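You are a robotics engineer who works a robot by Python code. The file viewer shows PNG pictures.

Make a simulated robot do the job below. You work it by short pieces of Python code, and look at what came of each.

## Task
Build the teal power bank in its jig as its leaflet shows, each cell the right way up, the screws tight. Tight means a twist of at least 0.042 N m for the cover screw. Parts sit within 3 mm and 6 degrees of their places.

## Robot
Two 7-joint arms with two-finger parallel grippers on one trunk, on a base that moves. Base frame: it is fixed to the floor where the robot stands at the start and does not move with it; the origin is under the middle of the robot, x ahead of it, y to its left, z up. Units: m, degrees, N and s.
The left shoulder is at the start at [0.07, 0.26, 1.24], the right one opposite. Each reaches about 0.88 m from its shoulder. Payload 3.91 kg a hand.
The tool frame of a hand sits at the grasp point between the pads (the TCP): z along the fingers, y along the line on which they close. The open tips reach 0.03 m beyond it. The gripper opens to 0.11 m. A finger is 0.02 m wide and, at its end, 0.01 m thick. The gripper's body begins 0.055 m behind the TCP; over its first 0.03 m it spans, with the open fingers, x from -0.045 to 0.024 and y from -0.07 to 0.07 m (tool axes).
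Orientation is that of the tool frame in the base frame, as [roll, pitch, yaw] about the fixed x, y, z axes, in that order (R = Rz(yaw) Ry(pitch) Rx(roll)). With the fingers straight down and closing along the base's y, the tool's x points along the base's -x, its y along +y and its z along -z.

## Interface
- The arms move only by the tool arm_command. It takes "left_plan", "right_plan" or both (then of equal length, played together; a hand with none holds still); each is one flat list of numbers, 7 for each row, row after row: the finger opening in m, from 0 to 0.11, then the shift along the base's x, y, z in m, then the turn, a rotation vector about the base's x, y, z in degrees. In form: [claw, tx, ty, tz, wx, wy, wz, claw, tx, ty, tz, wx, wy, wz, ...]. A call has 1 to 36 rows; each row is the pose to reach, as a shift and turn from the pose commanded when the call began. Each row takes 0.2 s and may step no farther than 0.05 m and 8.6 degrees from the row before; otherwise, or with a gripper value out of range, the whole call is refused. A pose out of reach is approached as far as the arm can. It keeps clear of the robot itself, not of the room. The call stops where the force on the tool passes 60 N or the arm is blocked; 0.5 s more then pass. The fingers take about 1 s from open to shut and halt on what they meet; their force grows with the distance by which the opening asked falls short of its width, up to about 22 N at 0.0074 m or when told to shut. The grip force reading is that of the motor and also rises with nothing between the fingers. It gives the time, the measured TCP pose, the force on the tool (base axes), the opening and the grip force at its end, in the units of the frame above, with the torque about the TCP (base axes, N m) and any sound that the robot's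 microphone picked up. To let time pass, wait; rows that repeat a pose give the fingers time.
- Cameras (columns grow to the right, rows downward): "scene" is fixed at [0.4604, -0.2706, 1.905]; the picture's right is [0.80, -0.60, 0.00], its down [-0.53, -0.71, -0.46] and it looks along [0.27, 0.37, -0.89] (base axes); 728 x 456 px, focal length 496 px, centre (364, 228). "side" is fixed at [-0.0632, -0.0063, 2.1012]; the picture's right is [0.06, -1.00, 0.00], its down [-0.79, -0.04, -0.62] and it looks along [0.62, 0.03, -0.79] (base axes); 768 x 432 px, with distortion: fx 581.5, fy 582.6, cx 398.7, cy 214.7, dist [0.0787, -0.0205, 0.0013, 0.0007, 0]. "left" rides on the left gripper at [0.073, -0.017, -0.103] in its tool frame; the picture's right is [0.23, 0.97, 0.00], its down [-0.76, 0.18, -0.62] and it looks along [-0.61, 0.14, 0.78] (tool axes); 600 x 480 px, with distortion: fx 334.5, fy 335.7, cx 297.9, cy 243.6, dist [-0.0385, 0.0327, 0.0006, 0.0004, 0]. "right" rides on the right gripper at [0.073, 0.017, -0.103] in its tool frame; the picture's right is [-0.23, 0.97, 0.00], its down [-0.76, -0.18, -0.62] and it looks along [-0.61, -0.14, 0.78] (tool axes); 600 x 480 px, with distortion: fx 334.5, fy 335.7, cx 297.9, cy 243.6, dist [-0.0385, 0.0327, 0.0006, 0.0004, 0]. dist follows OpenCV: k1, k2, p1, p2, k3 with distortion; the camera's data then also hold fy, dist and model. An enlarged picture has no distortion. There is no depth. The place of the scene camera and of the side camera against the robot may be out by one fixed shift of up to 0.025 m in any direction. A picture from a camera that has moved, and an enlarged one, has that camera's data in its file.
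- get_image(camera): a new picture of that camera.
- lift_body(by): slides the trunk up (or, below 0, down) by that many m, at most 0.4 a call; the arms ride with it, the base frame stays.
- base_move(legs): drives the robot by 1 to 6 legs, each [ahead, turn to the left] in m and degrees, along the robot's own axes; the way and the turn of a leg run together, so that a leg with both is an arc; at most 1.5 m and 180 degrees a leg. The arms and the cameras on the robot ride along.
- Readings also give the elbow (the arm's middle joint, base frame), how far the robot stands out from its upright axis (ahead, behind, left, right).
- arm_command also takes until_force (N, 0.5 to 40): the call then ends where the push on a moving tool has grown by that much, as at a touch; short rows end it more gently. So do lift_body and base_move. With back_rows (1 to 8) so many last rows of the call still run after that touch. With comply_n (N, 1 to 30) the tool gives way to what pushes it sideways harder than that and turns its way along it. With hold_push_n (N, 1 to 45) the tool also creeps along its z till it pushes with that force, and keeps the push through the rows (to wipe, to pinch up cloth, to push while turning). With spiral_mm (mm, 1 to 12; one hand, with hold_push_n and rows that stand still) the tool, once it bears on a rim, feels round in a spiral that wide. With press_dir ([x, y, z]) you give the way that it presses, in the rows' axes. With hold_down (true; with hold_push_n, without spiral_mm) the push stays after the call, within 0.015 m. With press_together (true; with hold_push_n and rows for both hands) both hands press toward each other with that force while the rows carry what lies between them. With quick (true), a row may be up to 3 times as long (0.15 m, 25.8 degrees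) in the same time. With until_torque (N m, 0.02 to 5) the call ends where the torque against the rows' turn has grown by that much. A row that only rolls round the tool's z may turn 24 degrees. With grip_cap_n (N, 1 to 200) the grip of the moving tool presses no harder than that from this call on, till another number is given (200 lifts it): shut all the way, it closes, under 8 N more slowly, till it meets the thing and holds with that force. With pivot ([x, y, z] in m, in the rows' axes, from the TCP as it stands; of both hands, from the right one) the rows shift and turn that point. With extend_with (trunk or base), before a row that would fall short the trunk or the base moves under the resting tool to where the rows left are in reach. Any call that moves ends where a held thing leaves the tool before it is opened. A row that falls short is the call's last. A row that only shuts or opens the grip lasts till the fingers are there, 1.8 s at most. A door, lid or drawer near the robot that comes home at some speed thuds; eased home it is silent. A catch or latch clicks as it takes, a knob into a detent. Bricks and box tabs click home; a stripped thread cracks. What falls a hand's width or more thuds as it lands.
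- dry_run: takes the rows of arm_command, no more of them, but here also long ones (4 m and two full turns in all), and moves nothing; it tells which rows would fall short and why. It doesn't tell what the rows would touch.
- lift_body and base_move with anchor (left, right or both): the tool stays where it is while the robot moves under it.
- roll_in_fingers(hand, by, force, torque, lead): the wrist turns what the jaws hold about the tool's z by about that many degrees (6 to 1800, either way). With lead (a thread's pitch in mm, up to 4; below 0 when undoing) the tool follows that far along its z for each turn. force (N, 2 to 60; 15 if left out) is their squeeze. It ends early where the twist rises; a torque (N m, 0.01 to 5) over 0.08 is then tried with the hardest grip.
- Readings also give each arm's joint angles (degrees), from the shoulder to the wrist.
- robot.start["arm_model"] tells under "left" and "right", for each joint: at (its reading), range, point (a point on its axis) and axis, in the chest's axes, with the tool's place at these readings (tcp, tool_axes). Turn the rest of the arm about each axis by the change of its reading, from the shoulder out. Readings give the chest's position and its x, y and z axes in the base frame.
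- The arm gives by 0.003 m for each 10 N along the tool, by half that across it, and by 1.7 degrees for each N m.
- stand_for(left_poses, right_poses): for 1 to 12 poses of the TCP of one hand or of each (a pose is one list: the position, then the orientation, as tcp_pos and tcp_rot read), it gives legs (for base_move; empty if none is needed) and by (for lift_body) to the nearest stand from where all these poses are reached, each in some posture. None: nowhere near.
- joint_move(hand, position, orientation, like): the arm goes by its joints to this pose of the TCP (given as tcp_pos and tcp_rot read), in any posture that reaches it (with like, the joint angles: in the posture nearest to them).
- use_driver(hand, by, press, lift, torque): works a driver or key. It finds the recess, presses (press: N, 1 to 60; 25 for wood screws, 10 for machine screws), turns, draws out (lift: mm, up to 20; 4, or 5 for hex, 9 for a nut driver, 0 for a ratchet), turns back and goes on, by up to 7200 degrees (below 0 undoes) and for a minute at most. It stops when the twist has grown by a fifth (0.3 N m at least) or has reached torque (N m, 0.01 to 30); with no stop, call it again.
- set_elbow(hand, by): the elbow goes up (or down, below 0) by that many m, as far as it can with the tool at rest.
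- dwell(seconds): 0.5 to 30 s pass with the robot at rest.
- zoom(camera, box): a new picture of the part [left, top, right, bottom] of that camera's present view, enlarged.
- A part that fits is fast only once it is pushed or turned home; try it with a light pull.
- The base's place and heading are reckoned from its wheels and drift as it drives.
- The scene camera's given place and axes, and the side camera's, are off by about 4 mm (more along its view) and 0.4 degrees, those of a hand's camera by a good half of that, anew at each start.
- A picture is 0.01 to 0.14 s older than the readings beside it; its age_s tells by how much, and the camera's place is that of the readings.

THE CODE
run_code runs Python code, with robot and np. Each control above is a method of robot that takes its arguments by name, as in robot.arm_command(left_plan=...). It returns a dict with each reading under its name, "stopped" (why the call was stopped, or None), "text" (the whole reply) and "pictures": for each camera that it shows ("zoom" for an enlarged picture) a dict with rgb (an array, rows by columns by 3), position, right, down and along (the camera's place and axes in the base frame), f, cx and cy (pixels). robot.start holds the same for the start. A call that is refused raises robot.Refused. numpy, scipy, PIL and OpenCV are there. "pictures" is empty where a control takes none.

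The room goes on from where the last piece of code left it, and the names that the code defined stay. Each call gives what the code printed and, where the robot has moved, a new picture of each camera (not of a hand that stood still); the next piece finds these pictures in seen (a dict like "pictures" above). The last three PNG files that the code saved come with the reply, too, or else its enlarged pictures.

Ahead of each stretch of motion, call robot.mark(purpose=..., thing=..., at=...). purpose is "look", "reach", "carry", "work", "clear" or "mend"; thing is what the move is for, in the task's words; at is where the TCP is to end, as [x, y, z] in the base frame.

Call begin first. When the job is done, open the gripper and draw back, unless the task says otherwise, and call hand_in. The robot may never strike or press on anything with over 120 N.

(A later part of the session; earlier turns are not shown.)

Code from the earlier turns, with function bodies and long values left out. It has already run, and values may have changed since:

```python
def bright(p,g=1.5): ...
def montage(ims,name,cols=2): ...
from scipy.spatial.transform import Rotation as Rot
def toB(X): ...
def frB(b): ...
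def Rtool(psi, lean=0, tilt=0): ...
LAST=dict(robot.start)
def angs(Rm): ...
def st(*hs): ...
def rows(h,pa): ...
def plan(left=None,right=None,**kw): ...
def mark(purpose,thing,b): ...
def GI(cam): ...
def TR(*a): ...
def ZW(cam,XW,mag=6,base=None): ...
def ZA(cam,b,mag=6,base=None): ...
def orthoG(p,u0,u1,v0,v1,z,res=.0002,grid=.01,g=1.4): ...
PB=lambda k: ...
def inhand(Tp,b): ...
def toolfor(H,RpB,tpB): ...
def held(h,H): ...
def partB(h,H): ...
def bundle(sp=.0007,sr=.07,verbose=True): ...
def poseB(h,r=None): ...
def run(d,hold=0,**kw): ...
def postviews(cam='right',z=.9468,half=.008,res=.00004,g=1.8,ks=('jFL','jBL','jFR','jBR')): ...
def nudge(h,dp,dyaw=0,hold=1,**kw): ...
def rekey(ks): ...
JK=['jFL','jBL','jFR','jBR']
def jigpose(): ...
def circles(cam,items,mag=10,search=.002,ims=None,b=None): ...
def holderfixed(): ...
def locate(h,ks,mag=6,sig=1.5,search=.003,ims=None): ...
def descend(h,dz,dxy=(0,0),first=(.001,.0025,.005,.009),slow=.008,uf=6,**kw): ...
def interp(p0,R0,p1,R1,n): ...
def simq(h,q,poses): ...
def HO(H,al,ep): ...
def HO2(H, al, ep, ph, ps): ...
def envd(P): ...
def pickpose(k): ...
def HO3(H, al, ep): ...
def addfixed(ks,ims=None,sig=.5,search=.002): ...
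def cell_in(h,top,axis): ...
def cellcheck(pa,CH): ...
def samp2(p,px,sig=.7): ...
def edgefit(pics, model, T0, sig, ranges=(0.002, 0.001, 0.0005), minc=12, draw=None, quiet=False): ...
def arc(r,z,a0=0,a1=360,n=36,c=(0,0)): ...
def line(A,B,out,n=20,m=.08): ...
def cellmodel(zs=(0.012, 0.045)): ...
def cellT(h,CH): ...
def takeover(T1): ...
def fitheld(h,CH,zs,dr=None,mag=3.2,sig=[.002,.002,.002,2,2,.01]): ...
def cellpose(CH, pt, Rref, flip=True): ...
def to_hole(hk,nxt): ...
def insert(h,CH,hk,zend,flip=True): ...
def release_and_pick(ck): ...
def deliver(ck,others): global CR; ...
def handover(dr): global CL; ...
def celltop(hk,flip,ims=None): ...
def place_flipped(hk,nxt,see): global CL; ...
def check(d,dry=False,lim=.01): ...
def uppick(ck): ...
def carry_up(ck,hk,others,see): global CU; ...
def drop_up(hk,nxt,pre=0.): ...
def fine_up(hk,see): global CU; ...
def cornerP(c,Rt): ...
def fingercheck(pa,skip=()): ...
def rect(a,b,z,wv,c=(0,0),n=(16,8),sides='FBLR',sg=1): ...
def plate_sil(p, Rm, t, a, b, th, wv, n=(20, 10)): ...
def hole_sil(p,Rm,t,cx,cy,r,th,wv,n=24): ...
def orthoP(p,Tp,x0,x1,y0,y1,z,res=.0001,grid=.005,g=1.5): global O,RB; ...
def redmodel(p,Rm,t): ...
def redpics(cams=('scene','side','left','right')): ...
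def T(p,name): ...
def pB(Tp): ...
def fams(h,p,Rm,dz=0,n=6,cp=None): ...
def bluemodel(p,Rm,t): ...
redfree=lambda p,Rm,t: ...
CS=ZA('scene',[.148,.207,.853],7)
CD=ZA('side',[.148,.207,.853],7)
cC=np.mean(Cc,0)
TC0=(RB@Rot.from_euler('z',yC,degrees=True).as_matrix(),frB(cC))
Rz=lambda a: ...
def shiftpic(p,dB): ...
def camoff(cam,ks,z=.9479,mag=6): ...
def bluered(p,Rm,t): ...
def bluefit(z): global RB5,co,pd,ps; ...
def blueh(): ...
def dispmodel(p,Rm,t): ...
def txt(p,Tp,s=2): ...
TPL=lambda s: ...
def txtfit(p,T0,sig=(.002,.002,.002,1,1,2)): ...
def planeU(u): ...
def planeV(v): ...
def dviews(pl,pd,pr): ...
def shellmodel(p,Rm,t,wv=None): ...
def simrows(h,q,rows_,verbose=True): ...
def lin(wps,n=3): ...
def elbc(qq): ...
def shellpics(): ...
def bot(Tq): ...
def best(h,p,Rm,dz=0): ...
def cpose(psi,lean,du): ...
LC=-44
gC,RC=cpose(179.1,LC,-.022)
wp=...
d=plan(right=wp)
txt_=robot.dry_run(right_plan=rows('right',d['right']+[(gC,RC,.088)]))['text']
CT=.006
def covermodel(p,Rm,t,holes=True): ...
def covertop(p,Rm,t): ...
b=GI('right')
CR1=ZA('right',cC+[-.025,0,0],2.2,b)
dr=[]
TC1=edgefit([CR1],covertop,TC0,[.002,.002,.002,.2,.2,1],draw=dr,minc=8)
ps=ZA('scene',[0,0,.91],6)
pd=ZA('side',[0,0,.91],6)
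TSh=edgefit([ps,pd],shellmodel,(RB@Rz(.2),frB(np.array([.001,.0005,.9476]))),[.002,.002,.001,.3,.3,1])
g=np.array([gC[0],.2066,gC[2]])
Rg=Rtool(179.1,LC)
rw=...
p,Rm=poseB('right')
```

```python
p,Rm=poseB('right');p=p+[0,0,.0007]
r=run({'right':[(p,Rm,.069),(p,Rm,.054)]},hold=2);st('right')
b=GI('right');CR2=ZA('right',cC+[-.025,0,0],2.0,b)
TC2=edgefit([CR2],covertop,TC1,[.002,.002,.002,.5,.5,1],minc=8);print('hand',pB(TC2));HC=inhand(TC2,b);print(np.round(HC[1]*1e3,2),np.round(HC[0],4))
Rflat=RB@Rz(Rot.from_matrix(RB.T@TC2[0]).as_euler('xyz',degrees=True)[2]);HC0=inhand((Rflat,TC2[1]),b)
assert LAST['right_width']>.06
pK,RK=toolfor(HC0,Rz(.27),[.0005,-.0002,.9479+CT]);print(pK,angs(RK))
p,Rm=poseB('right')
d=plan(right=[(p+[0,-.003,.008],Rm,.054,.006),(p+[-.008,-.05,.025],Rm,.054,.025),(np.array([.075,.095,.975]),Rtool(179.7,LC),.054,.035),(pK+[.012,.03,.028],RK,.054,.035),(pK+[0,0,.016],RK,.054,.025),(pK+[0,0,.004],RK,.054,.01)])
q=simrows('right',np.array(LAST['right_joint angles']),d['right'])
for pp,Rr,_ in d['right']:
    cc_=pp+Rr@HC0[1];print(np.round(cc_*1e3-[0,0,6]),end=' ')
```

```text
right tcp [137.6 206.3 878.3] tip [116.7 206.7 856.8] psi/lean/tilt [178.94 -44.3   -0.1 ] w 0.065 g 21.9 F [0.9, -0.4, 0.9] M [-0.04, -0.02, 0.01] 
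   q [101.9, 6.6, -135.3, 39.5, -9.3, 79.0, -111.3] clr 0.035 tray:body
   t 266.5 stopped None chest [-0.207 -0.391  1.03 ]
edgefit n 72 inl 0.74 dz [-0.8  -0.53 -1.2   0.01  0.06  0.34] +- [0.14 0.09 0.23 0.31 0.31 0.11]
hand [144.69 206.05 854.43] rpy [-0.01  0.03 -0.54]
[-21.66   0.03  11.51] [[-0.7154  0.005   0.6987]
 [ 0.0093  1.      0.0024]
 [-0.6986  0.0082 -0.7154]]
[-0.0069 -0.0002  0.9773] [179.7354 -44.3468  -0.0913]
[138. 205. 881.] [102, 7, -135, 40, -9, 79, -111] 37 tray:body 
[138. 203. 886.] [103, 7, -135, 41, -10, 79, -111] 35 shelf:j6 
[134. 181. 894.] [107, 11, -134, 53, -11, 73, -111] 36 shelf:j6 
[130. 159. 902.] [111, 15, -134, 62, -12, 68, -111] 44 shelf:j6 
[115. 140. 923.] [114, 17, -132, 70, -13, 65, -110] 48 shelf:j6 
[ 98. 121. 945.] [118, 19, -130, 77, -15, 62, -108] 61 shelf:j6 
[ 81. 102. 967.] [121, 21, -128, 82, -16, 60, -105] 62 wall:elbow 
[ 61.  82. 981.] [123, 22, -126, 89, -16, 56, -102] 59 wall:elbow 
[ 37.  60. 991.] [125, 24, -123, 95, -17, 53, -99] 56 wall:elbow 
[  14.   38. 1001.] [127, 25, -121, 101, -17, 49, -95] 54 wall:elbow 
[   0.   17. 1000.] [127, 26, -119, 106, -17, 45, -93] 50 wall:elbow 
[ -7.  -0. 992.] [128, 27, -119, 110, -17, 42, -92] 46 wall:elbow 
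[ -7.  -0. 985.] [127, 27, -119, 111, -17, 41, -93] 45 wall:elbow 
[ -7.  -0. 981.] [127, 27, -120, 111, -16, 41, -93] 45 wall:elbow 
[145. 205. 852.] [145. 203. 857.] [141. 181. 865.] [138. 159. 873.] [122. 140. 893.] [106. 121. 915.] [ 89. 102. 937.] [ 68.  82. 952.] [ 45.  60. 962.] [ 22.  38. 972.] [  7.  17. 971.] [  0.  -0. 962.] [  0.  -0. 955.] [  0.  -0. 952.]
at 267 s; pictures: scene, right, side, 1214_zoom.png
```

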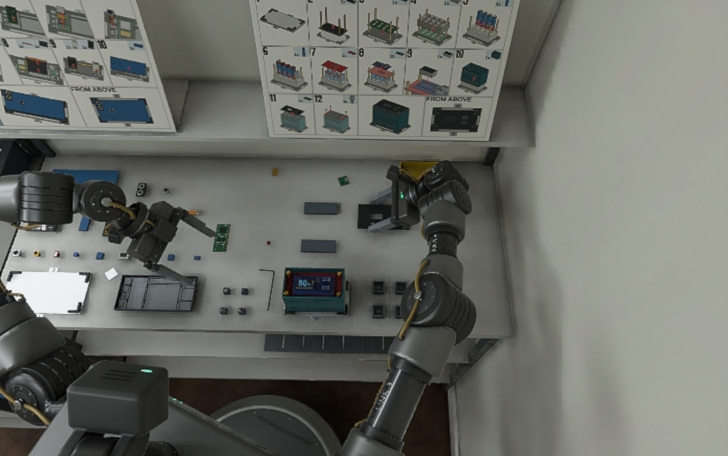

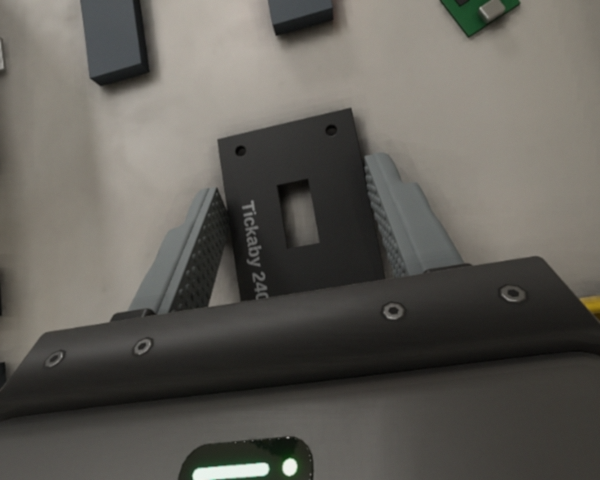

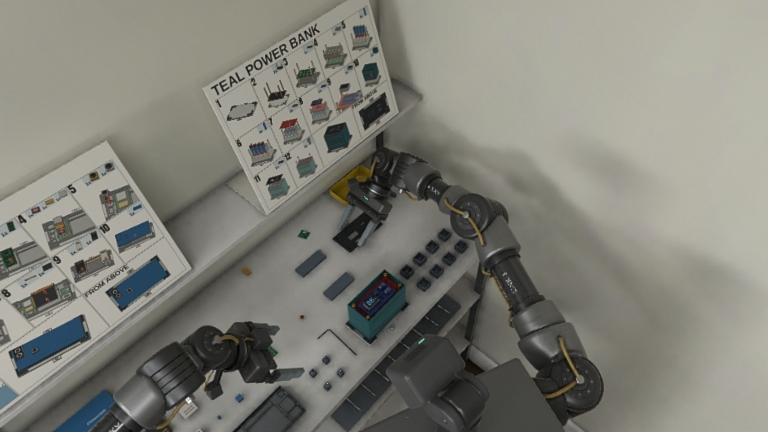

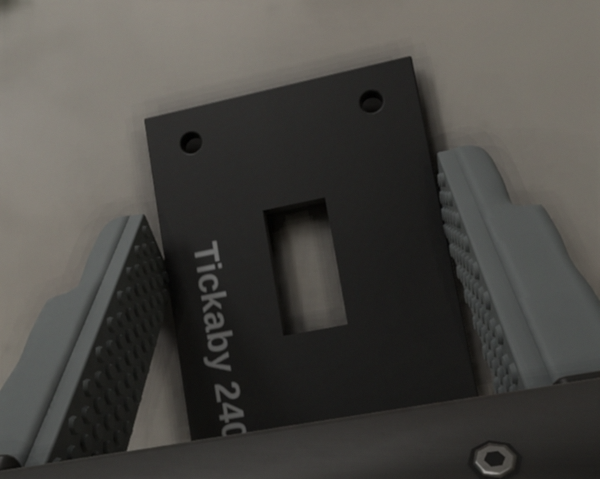

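```python
mark('carry','black cover',pK)
d=plan(right=[(p+[0,-.003,.008],Rm,.054,.006),(p+[-.008,-.05,.025],Rm,.054,.025),(np.array([.105,.125,.95]),Rm,.054,.035)])
r=run(d);st('right')
b=GI('right');CR3=ZW('right',held('right',HC0)[1]+RB@[-.025,0,0],2.0,b)
TC3=edgefit([CR3],covertop,held('right',HC0),[.002,.002,.002,1,3,1],minc=8);print('hand',pB(TC3));H3=inhand(TC3,b);print(np.round(H3[1]*1e3,2),np.round(H3[0],4))
cc_=toB(TC3[1]);montage([bright(CR3,1.6),bright(ZA('left',cc_,4),1.8),bright(ZA('side',cc_,7),1.6),bright(ZA('scene',cc_,7),1.6)],'a.png',2)
```

```text
right tcp [105.2 124.1 948.9] tip [ 84.3 124.7 927.5] psi/lean/tilt [178.8 -44.3  -0.2] w 0.065 g 22.1 F [-1.1, 0.7, -0.1] M [0.01, -0.01, 0.01] 
   q [118.2, 19.4, -130.8, 75.7, -13.6, 62.7, -107.0] clr 0.060 shelf:j6
   t 268.3 stopped None chest [-0.207 -0.391  1.03 ]
edgefit n 72 inl 0.72 dz [ 0.55 -0.18  0.16  0.02  0.25  0.  ] +- [0.15 0.06 0.21 0.36 0.34 0.09]
hand [113.21 123.94 925.73] rpy [ 0.18  0.2  -0.66]
[-21.5    0.32  10.69] [[-0.7178  0.006   0.6962]
 [ 0.0099  1.      0.0015]
 [-0.6962  0.008  -0.7178]]
at 268 s; pictures: scene, right, side, a.png
```

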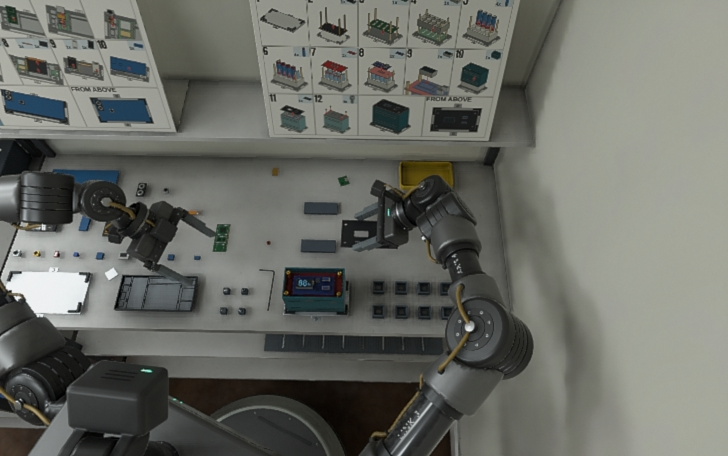

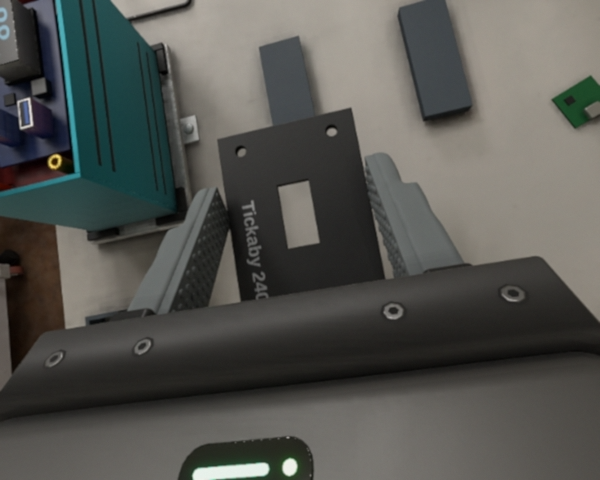

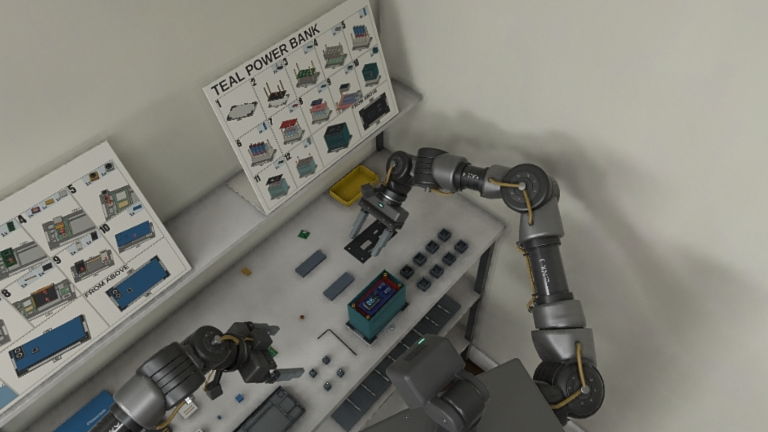

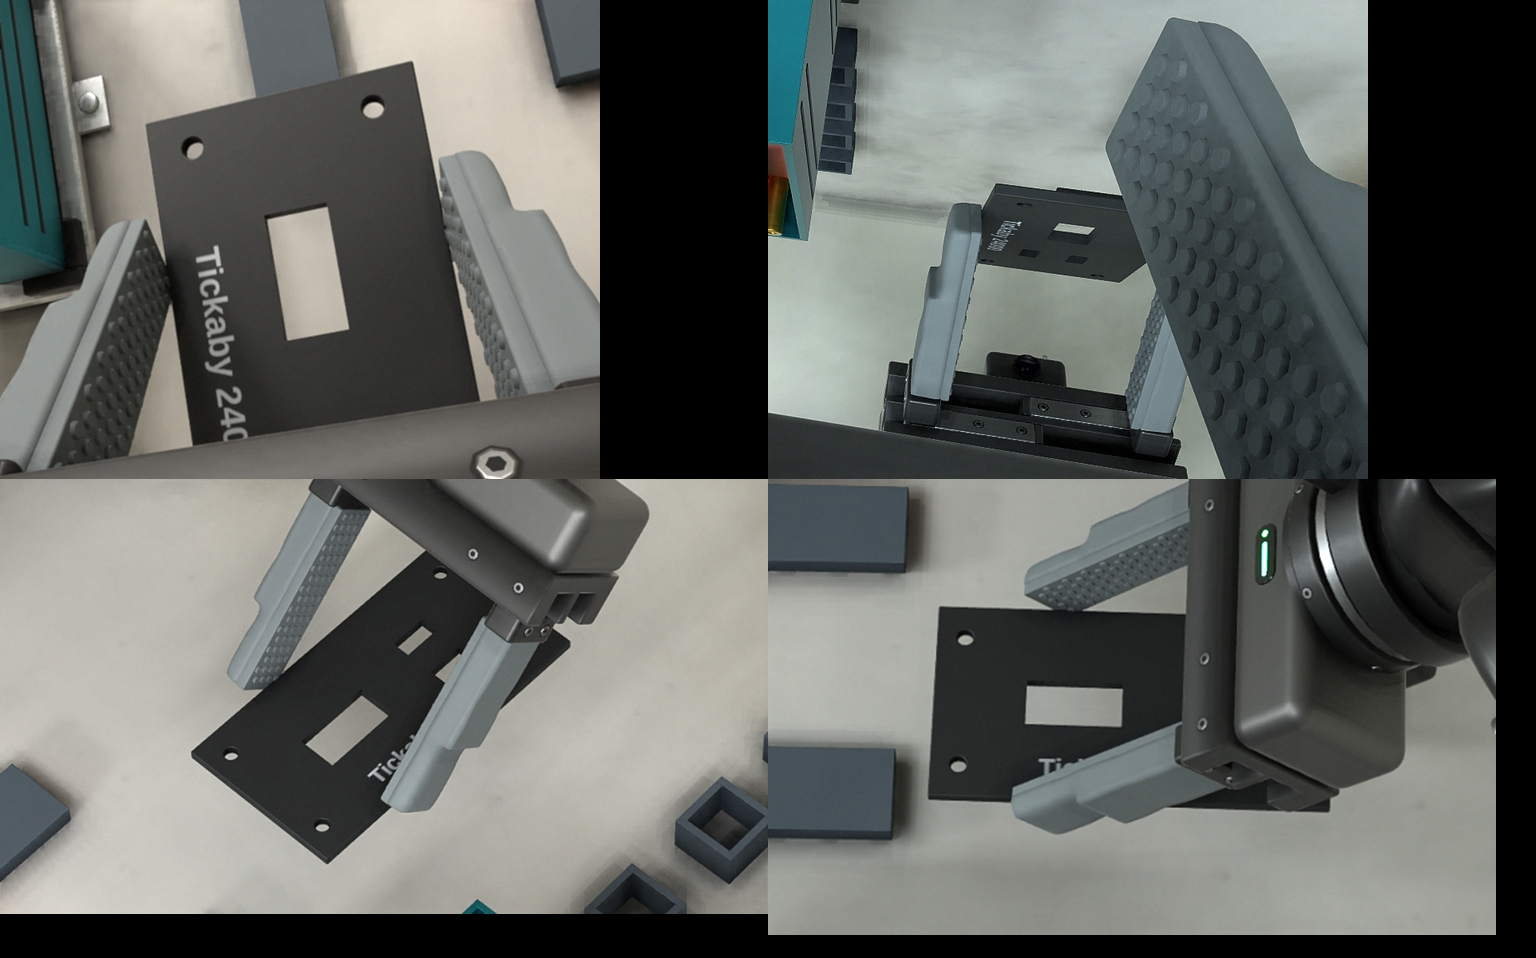

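```python
Tl=(TC3[0],TC3[1])
pl=ZW('left',TC3[1]+TC3[0]@[-.06,0,-.003],9)
Pl=(TC3[0]@np.array([[0,0,1],[1,0,0],[0,1,0.]]),TC3[1]+TC3[0]@[-.06175,0,0])
pf=ZW('scene',TC3[1]+TC3[0]@[0,-.033,-.003],9);pg=ZW('side',TC3[1]+TC3[0]@[-.03,-.02,-.003],12)
Pf=(TC3[0]@np.array([[1,0,0],[0,0,-1],[0,1,0.]]),TC3[1]+TC3[0]@[0,-.03275,0])
montage([bright(pl,2.2),orthoP(pl,Pl,-.036,.02,-.012,.008,0,.00006,.002,2.4),bright(pg,2.2),orthoP(pf,Pf,-.066,.066,-.012,.008,0,.00014,.002,2.4)],'a.png',2)
```

```text
at 268 s; pictures: a.png
```

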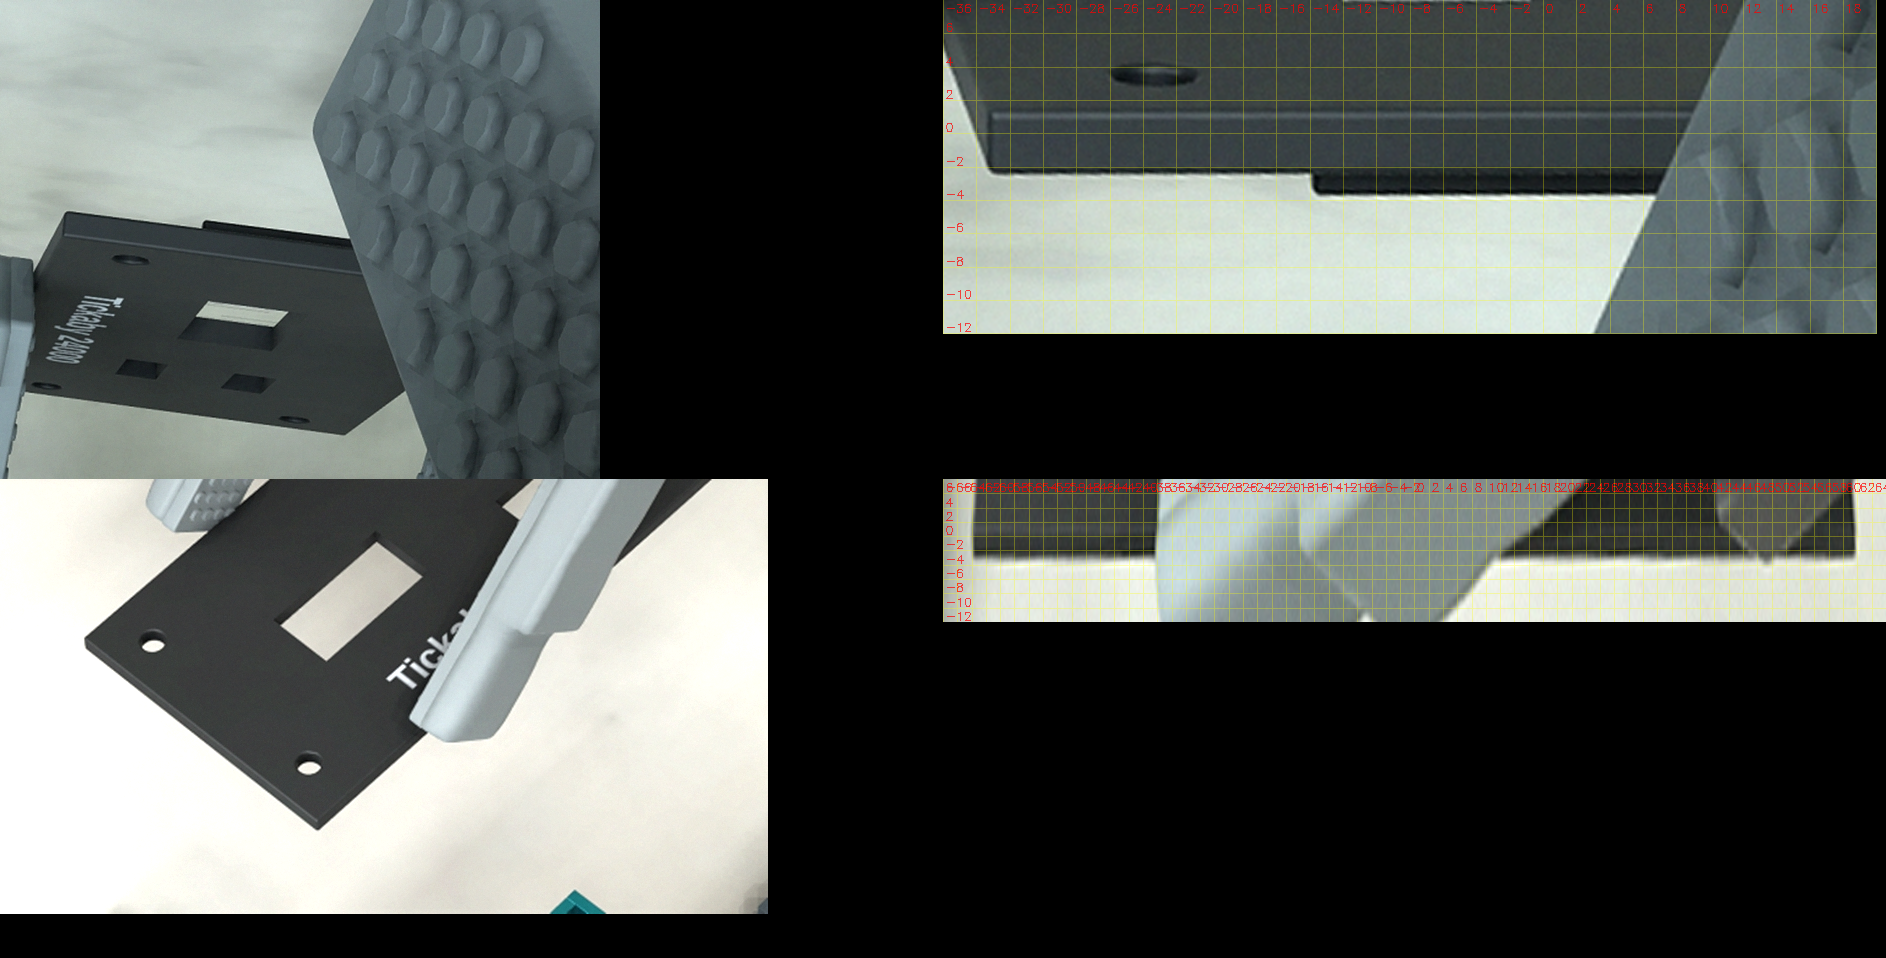

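```python
CT=.0036
b=GI('right');TC3=edgefit([CR3],covertop,TC3,[.002,.002,.002,.3,.5,1],minc=8);HC=inhand(TC3,b);print(np.round(HC[1]*1e3,2),np.round(HC[0],4))
cs=ZA('scene',cc_,7);cd=ZA('side',cc_,7);print('fixed',pB(edgefit([cs,cd],covertop,TC3,[.002,.002,.002,1,1,1],minc=8)),'hand',pB(TC3))
SC=np.array([.00127,.00042])
pK,RK=toolfor(HC,Rz(.15),[*SC,.9479+CT]);print(pK,angs(RK))
p,Rm=poseB('right')
d=plan(right=[(np.array([.07,.095,.992]),Rtool(179.4,LC),.054,.03),(pK+[.012,.025,.026],RK,.054,.035),(pK+[0,0,.016],RK,.054,.025),(pK+[0,0,.005],RK,.054,.008)])
check(d,dry=False,lim=.02);print([np.round((pp+Rr@HC[1])*1e3-[0,0,6]).tolist() for pp,Rr,_ in d['right']])
r=run(d,hold=1);st('right')
def coverpics():
    t=toB(held('right',HC)[1]);return ZA('scene',t,7),ZA('side',t,7),ZA('left',t+[-.062,0,-.006],5.5),ZA('right',t+[-.025,0,0],2)
def coverviews(PC):
    return [orthoP(PC[2],planeU(-.0605),-.038,.038,.042,.062,0,.00008,.002,2.2),orthoP(PC[0],planeV(-.0324),-.066,.066,.036,.064,0,.00014,.005,2.2),bright(PC[1],1.8),bright(PC[3],1.6)]
PC=coverpics()
print('fixed',pB(edgefit(PC[:2],covertop,held('right',HC),[.002,.002,.002,.5,.5,1],minc=8)),'held',pB(held('right',HC)))
montage(coverviews(PC),'a.png',2)
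```

```text
edgefit n 72 inl 0.74 dz [ 0.    0.    0.01  0.01  0.   -0.  ] +- [0.13 0.05 0.19 0.23 0.28 0.08]
[-21.49   0.32  10.68] [[-0.7178  0.0061  0.6962]
 [ 0.0098  1.      0.0014]
 [-0.6961  0.0078 -0.7179]]
edgefit n 168 inl 0.83 dz [-0.17  0.25  0.2   0.17 -0.06 -0.01] +- [0.06 0.1  0.2  0.13 0.15 0.08]
fixed [113.05 124.2  925.95] rpy [ 0.36  0.14 -0.66] hand [113.22 123.95 925.75] rpy [ 0.19  0.21 -0.66]
[-0.0067  0.0001  0.9741] [179.587  -44.1216  -0.0568]
sim right 9 rows, worst (0.045, 'bank:body', 8) end q [ 127.   26. -121.  111.  -16.   40.  -93.] unreached []
arms (0.244, 'body', 'cam', 8)
[[105.0, 118.0, 930.0], [89.0, 104.0, 950.0], [70.0, 87.0, 964.0], [47.0, 62.0, 967.0], [24.0, 37.0, 970.0], [8.0, 14.0, 967.0], [1.0, 0.0, 959.0], [1.0, 0.0, 953.0], [1.0, 0.0, 950.0]]
right tcp [ -6.7   0.1 979.2] tip [-27.6   0.3 957.7] psi/lean/tilt [179.71 -44.2   -0.21] w 0.065 g 21.8 F [-0.3, -0.1, -0.3] M [-0.02, 0.04, -0.02] 
   q [127.2, 26.4, -121.0, 111.3, -15.2, 40.0, -92.7] clr 0.044 bank:body
   t 270.5 stopped None chest [-0.207 -0.391  1.03 ]
edgefit n 168 inl 0.77 dz [ 0.41 -0.84  0.27  0.2   0.04 -0.  ] +- [0.04 0.08 0.17 0.17 0.15 0.07]
fixed [  1.7   -0.34 956.81] rpy [0.41 0.12 0.27] held [  1.29   0.51 956.55] rpy [0.21 0.08 0.27]
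at 271 s; pictures: scene, right, side, a.png
```

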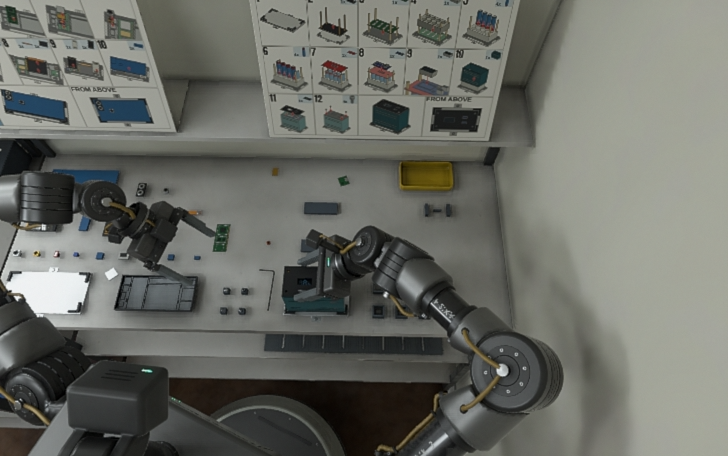

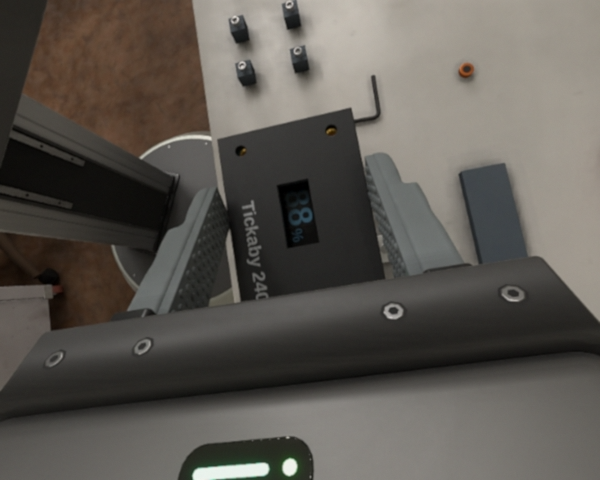

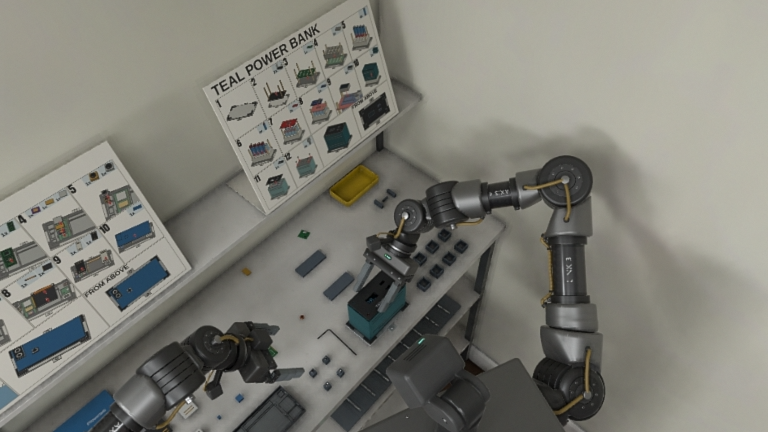

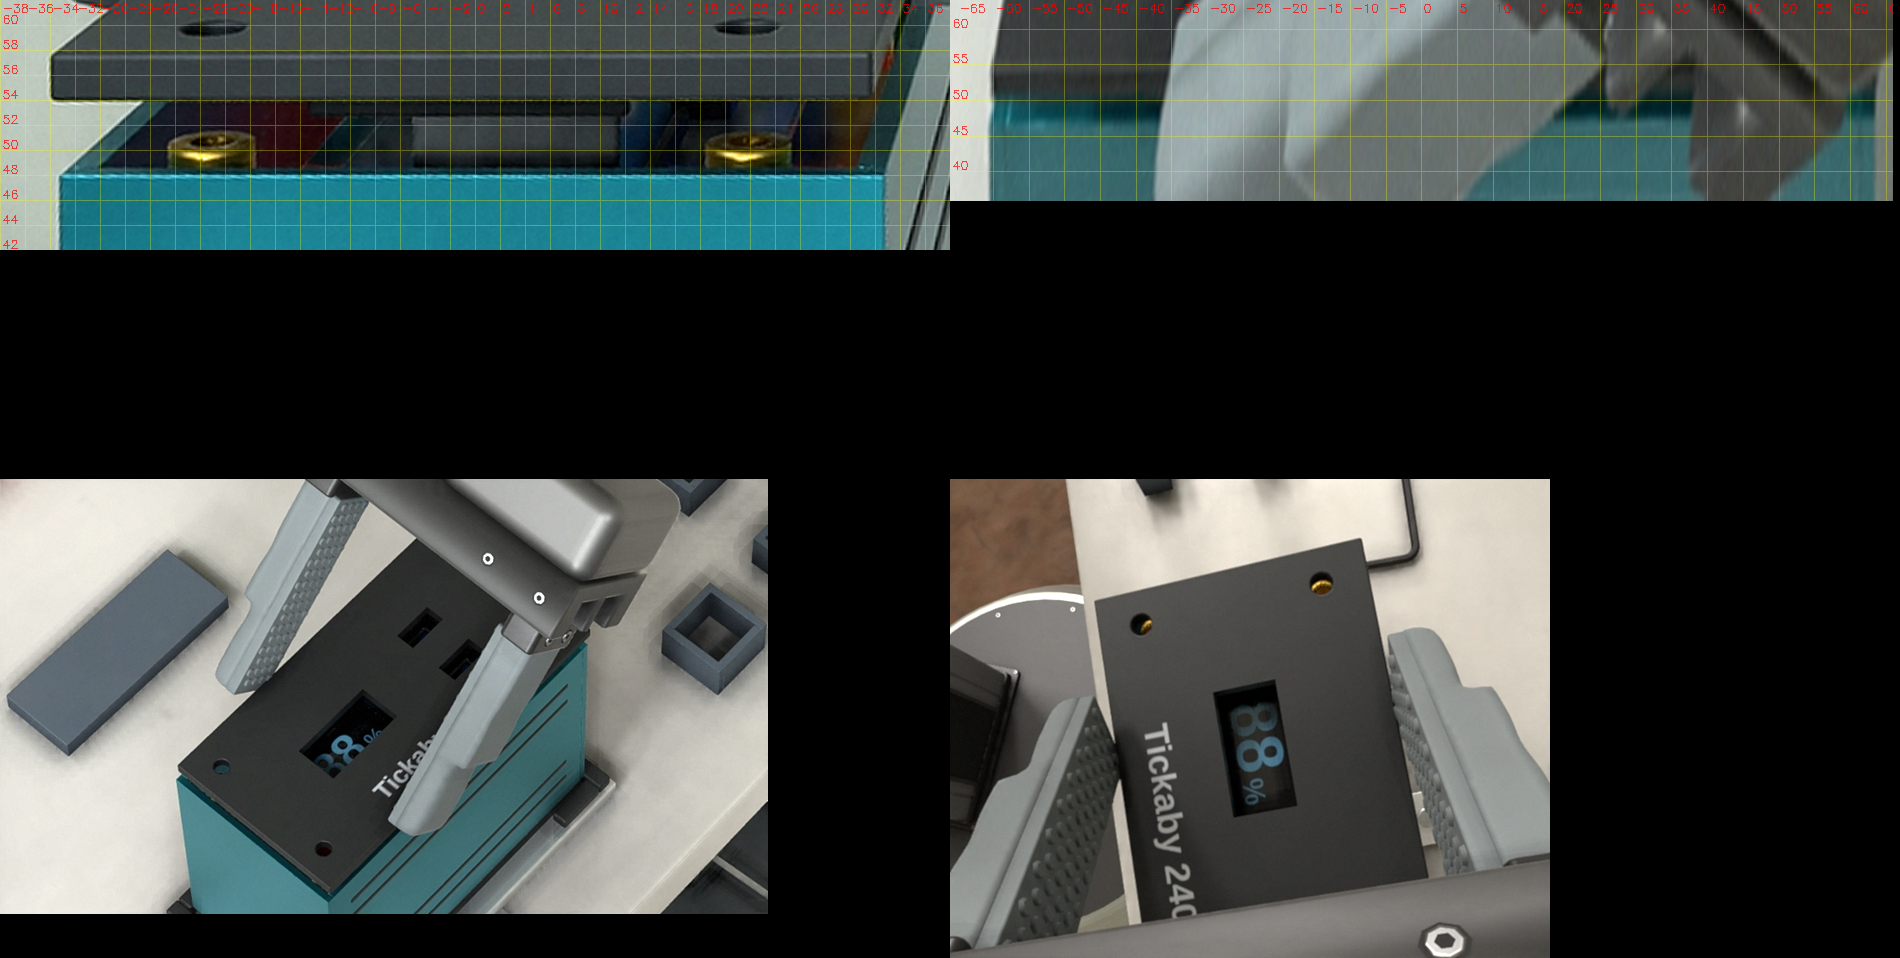

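```python
r=nudge('right',[-.4,.8,-2.7],dyaw=-.08);st('right')
PC=coverpics()
print('fixed',pB(edgefit(PC[:2],covertop,held('right',HC),[.002,.002,.002,.5,.5,1],minc=8)),'held',pB(held('right',HC)))
montage(coverviews(PC)[:2],'a.png',2)
```

```text
right tcp [ -6.3   1.  976.9] tip [-27.2   1.1 955.4] psi/lean/tilt [179.77 -44.2   -0.15] w 0.065 g 22.2 F [0.1, 0.3, -0.2] M [-0.01, 0.02, -0.04] 
   q [126.9, 26.2, -121.1, 111.1, -15.2, 39.9, -92.9] clr 0.042 bank:body
   t 271.1 stopped None chest [-0.207 -0.391  1.03 ]
edgefit n 170 inl 0.68 dz [-0.2  -0.14 -0.01  0.14  0.11  0.03] +- [0.04 0.08 0.17 0.19 0.15 0.07]
fixed [  1.47   1.21 954.29] rpy [0.28 0.19 0.37] held [  1.68   1.35 954.3 ] rpy [0.14 0.08 0.34]
at 271 s; pictures: scene, side, a.png
```

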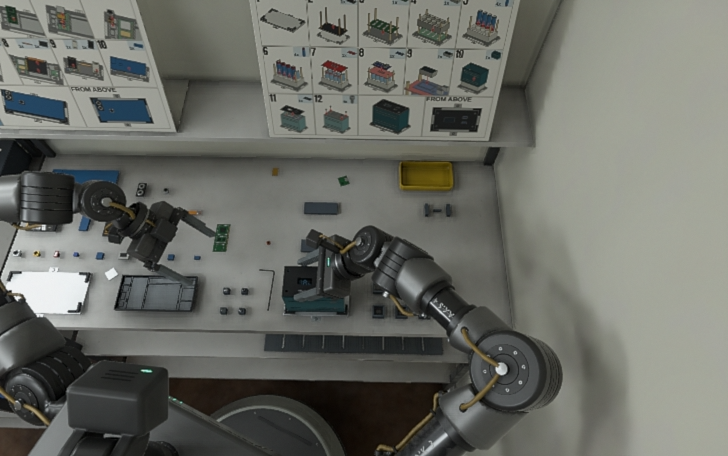

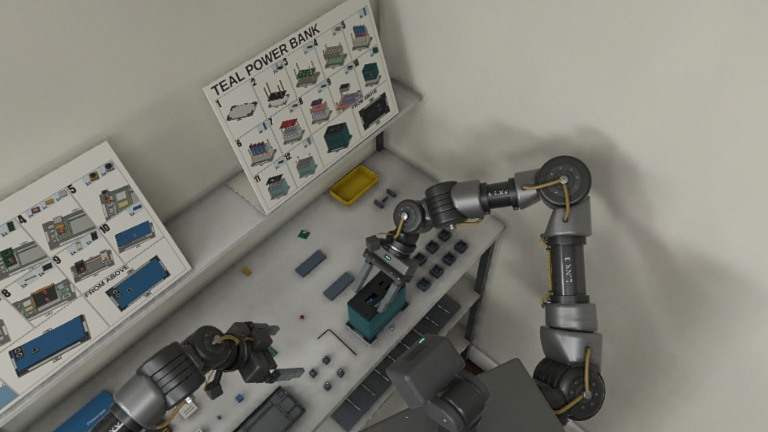

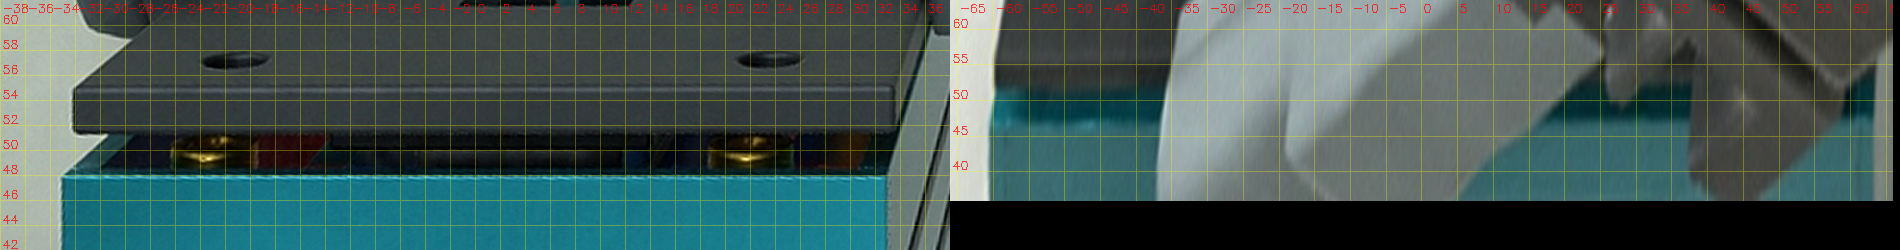

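```python
r=nudge('right',[-.2,-.7,-.5],dyaw=-.15);st('right')
PC=coverpics()
print('fixed',pB(edgefit(PC[:2],covertop,held('right',HC),[.002,.002,.002,.5,.5,1],minc=8)),'held',pB(held('right',HC)))
montage(coverviews(PC)[:2],'a.png',2)
```

```text
right tcp [ -6.2   0.4 976.7] tip [-27.1   0.9 955.2] psi/lean/tilt [179.1 -44.3  -0.2] w 0.065 g 22.1 F [-0.6, -0.3, -0.7] M [-0.01, 0.03, -0.02] 
   q [126.9, 26.4, -121.0, 111.5, -15.3, 39.2, -92.5] clr 0.041 bank:body
   t 271.6 stopped None chest [-0.207 -0.391  1.03 ]
edgefit n 158 inl 0.81 dz [-0.44  0.4  -0.56  0.16  0.15  0.25] +- [0.04 0.08 0.2  0.17 0.18 0.08]
fixed [  1.34   1.13 953.46] rpy [ 0.37  0.32 -0.08] held [  1.77   0.73 954.02] rpy [ 0.21  0.18 -0.33]
at 272 s; pictures: scene, side, a.png
```

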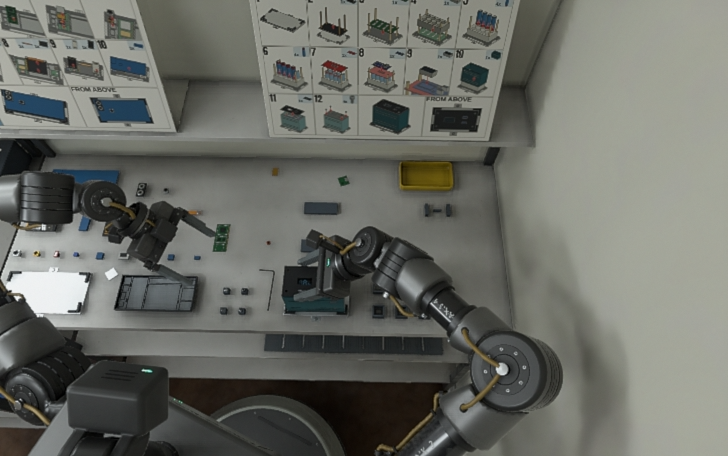

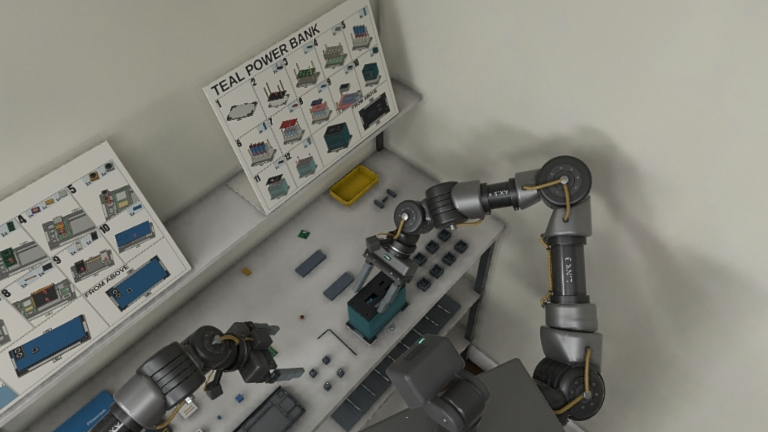

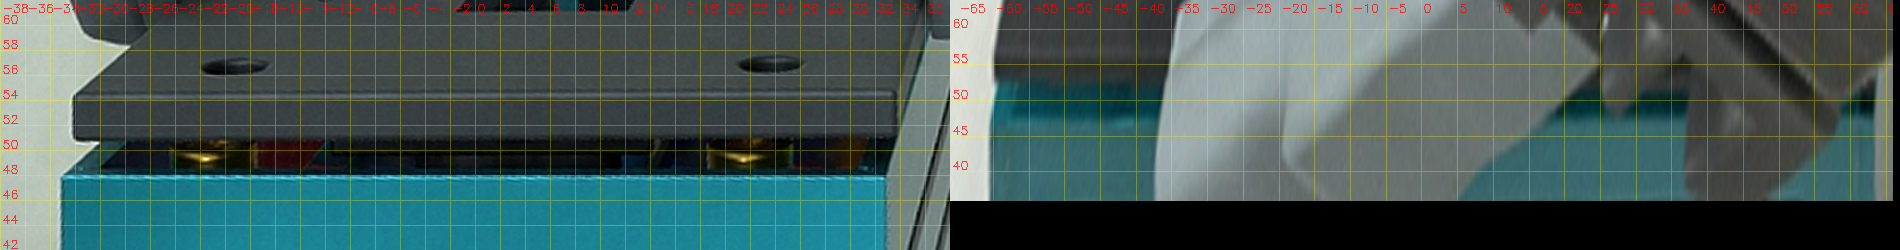

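```python
p,Rm=poseB('right');Rn=Rz(.15)@Rm;q_=p+[-.0001,-.0008,0]
r=run({'right':[(q_,Rn,.054)]+[(q_-[0,0,z],Rn,.054) for z in(.0004,.0012,.002,.003,.004)]},until_force=4);st('right')
PC=coverpics()
print('fixed',pB(edgefit(PC[:2],covertop,held('right',HC),[.002,.002,.002,.5,.5,1],minc=8)),'held',pB(held('right',HC)))
montage(coverviews(PC),'a.png',2)
```

```text
STOPPED: stopped in row 6 (right hand): the force on the tool changed by as much as was asked; the commanded pose now l
right tcp [ -6.8  -0.1 976. ] tip [-27.7   0.1 954.5] psi/lean/tilt [179.57 -44.2   -0.15] w 0.065 g 21.8 F [-0.2, -0.1, 0.9] M [-0.02, 0.05, 0.01] 
   q [126.7, 26.2, -120.9, 111.3, -15.3, 39.6, -92.9] clr 0.041 bank:body
   t 273.4 stopped stopped in row 6 (right hand): the force on the tool changed by as much as was asked; the commanded pose now lies on the row's line, as far along as the tool got chest [-0.207 -0.391  1.03 ]
edgefit n 154 inl 0.81 dz [-1.04  0.3  -0.46  0.1   0.14  0.21] +- [0.04 0.08 0.18 0.18 0.16 0.07]
fixed [  0.11   0.5  952.95] rpy [0.24 0.21 0.35] held [  1.15   0.2  953.4 ] rpy [0.14 0.08 0.14]
at 273 s; pictures: scene, side, a.png
```

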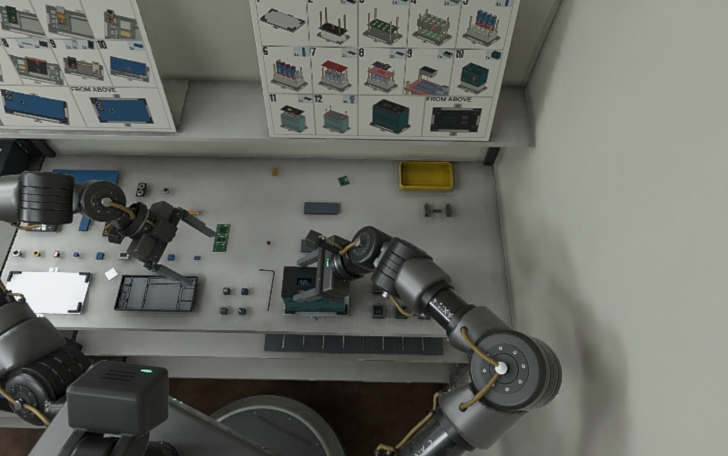

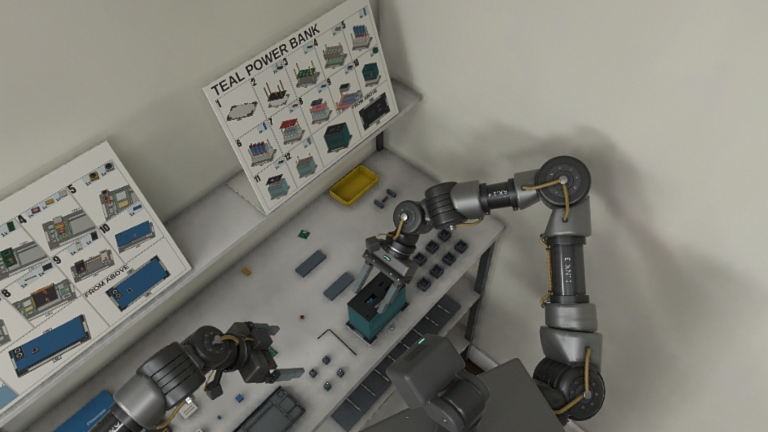

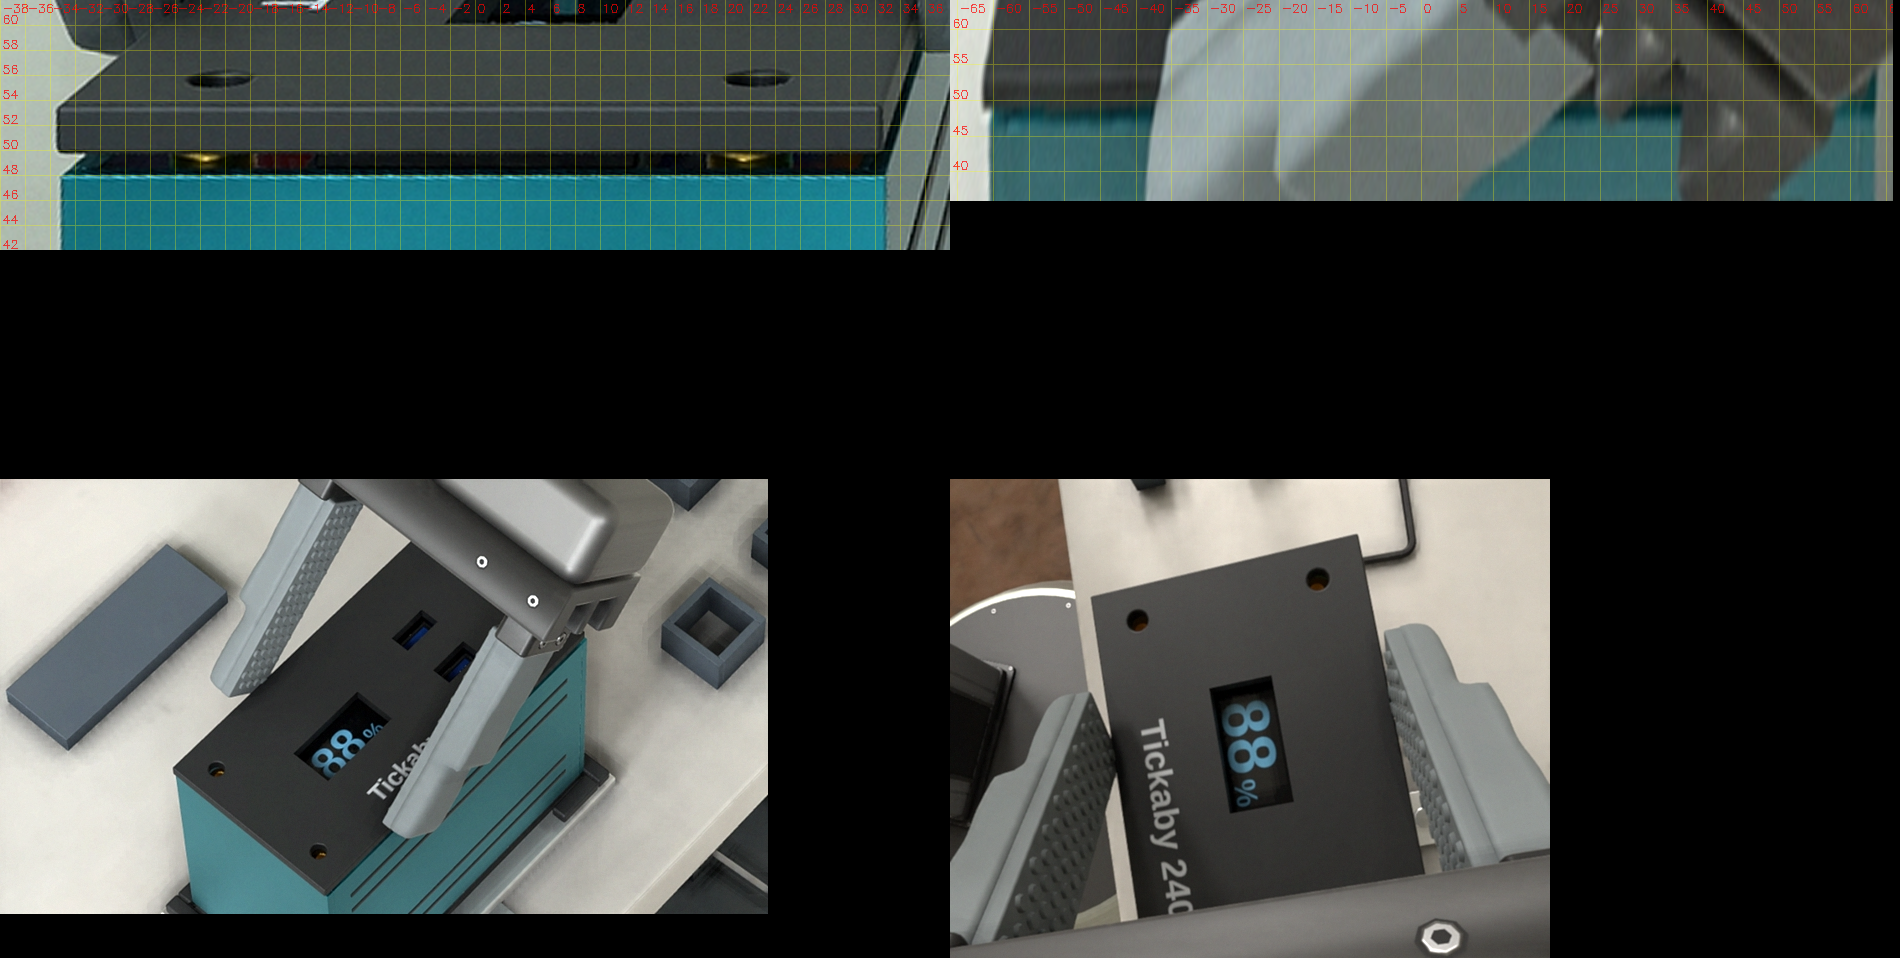

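```python
p,Rm=poseB('right');Rn=Rz(-.1)@Rm;q_=p+[.0011,0,0]
r=run({'right':[(p+[.0005,0,.0003],Rn,.054),(q_+[0,0,.0002],Rn,.054)]+[(q_-[0,0,z],Rn,.054) for z in(.0002,.001,.002,.003,.004)]},until_force=5);st('right')
PC=coverpics()
print('fixed',pB(edgefit(PC[:2],covertop,held('right',HC),[.002,.002,.002,.5,.5,1],minc=8)),'held',pB(held('right',HC)))
montage(coverviews(PC),'a.png',2)
```

```text
STOPPED: stopped in row 7 (right hand): the force on the tool changed by as much as was asked; the commanded pose now l
right tcp [ -6.3  -0.4 975.6] tip [-27.3  -0.1 954.2] psi/lean/tilt [179.72 -44.5   -0.41] w 0.065 g 21.5 F [-0.6, -0.4, 0.2] M [0.01, -0.01, 0.03] 
   q [126.7, 26.5, -121.0, 111.6, -15.3, 39.3, -93.3] clr 0.040 bank:body
   t 275.3 stopped stopped in row 7 (right hand): the force on the tool changed by as much as was asked; the commanded pose now lies on the row's line, as far along as the tool got chest [-0.207 -0.391  1.03 ]
edgefit n 154 inl 0.77 dz [ 0.33 -0.06 -0.46  0.37 -0.12 -0.01] +- [0.04 0.08 0.19 0.17 0.17 0.07]
fixed [  1.86   0.02 952.49] rpy [0.87 0.25 0.27] held [  1.53   0.07 952.96] rpy [0.5  0.38 0.29]
at 275 s; pictures: scene, side, a.png
```

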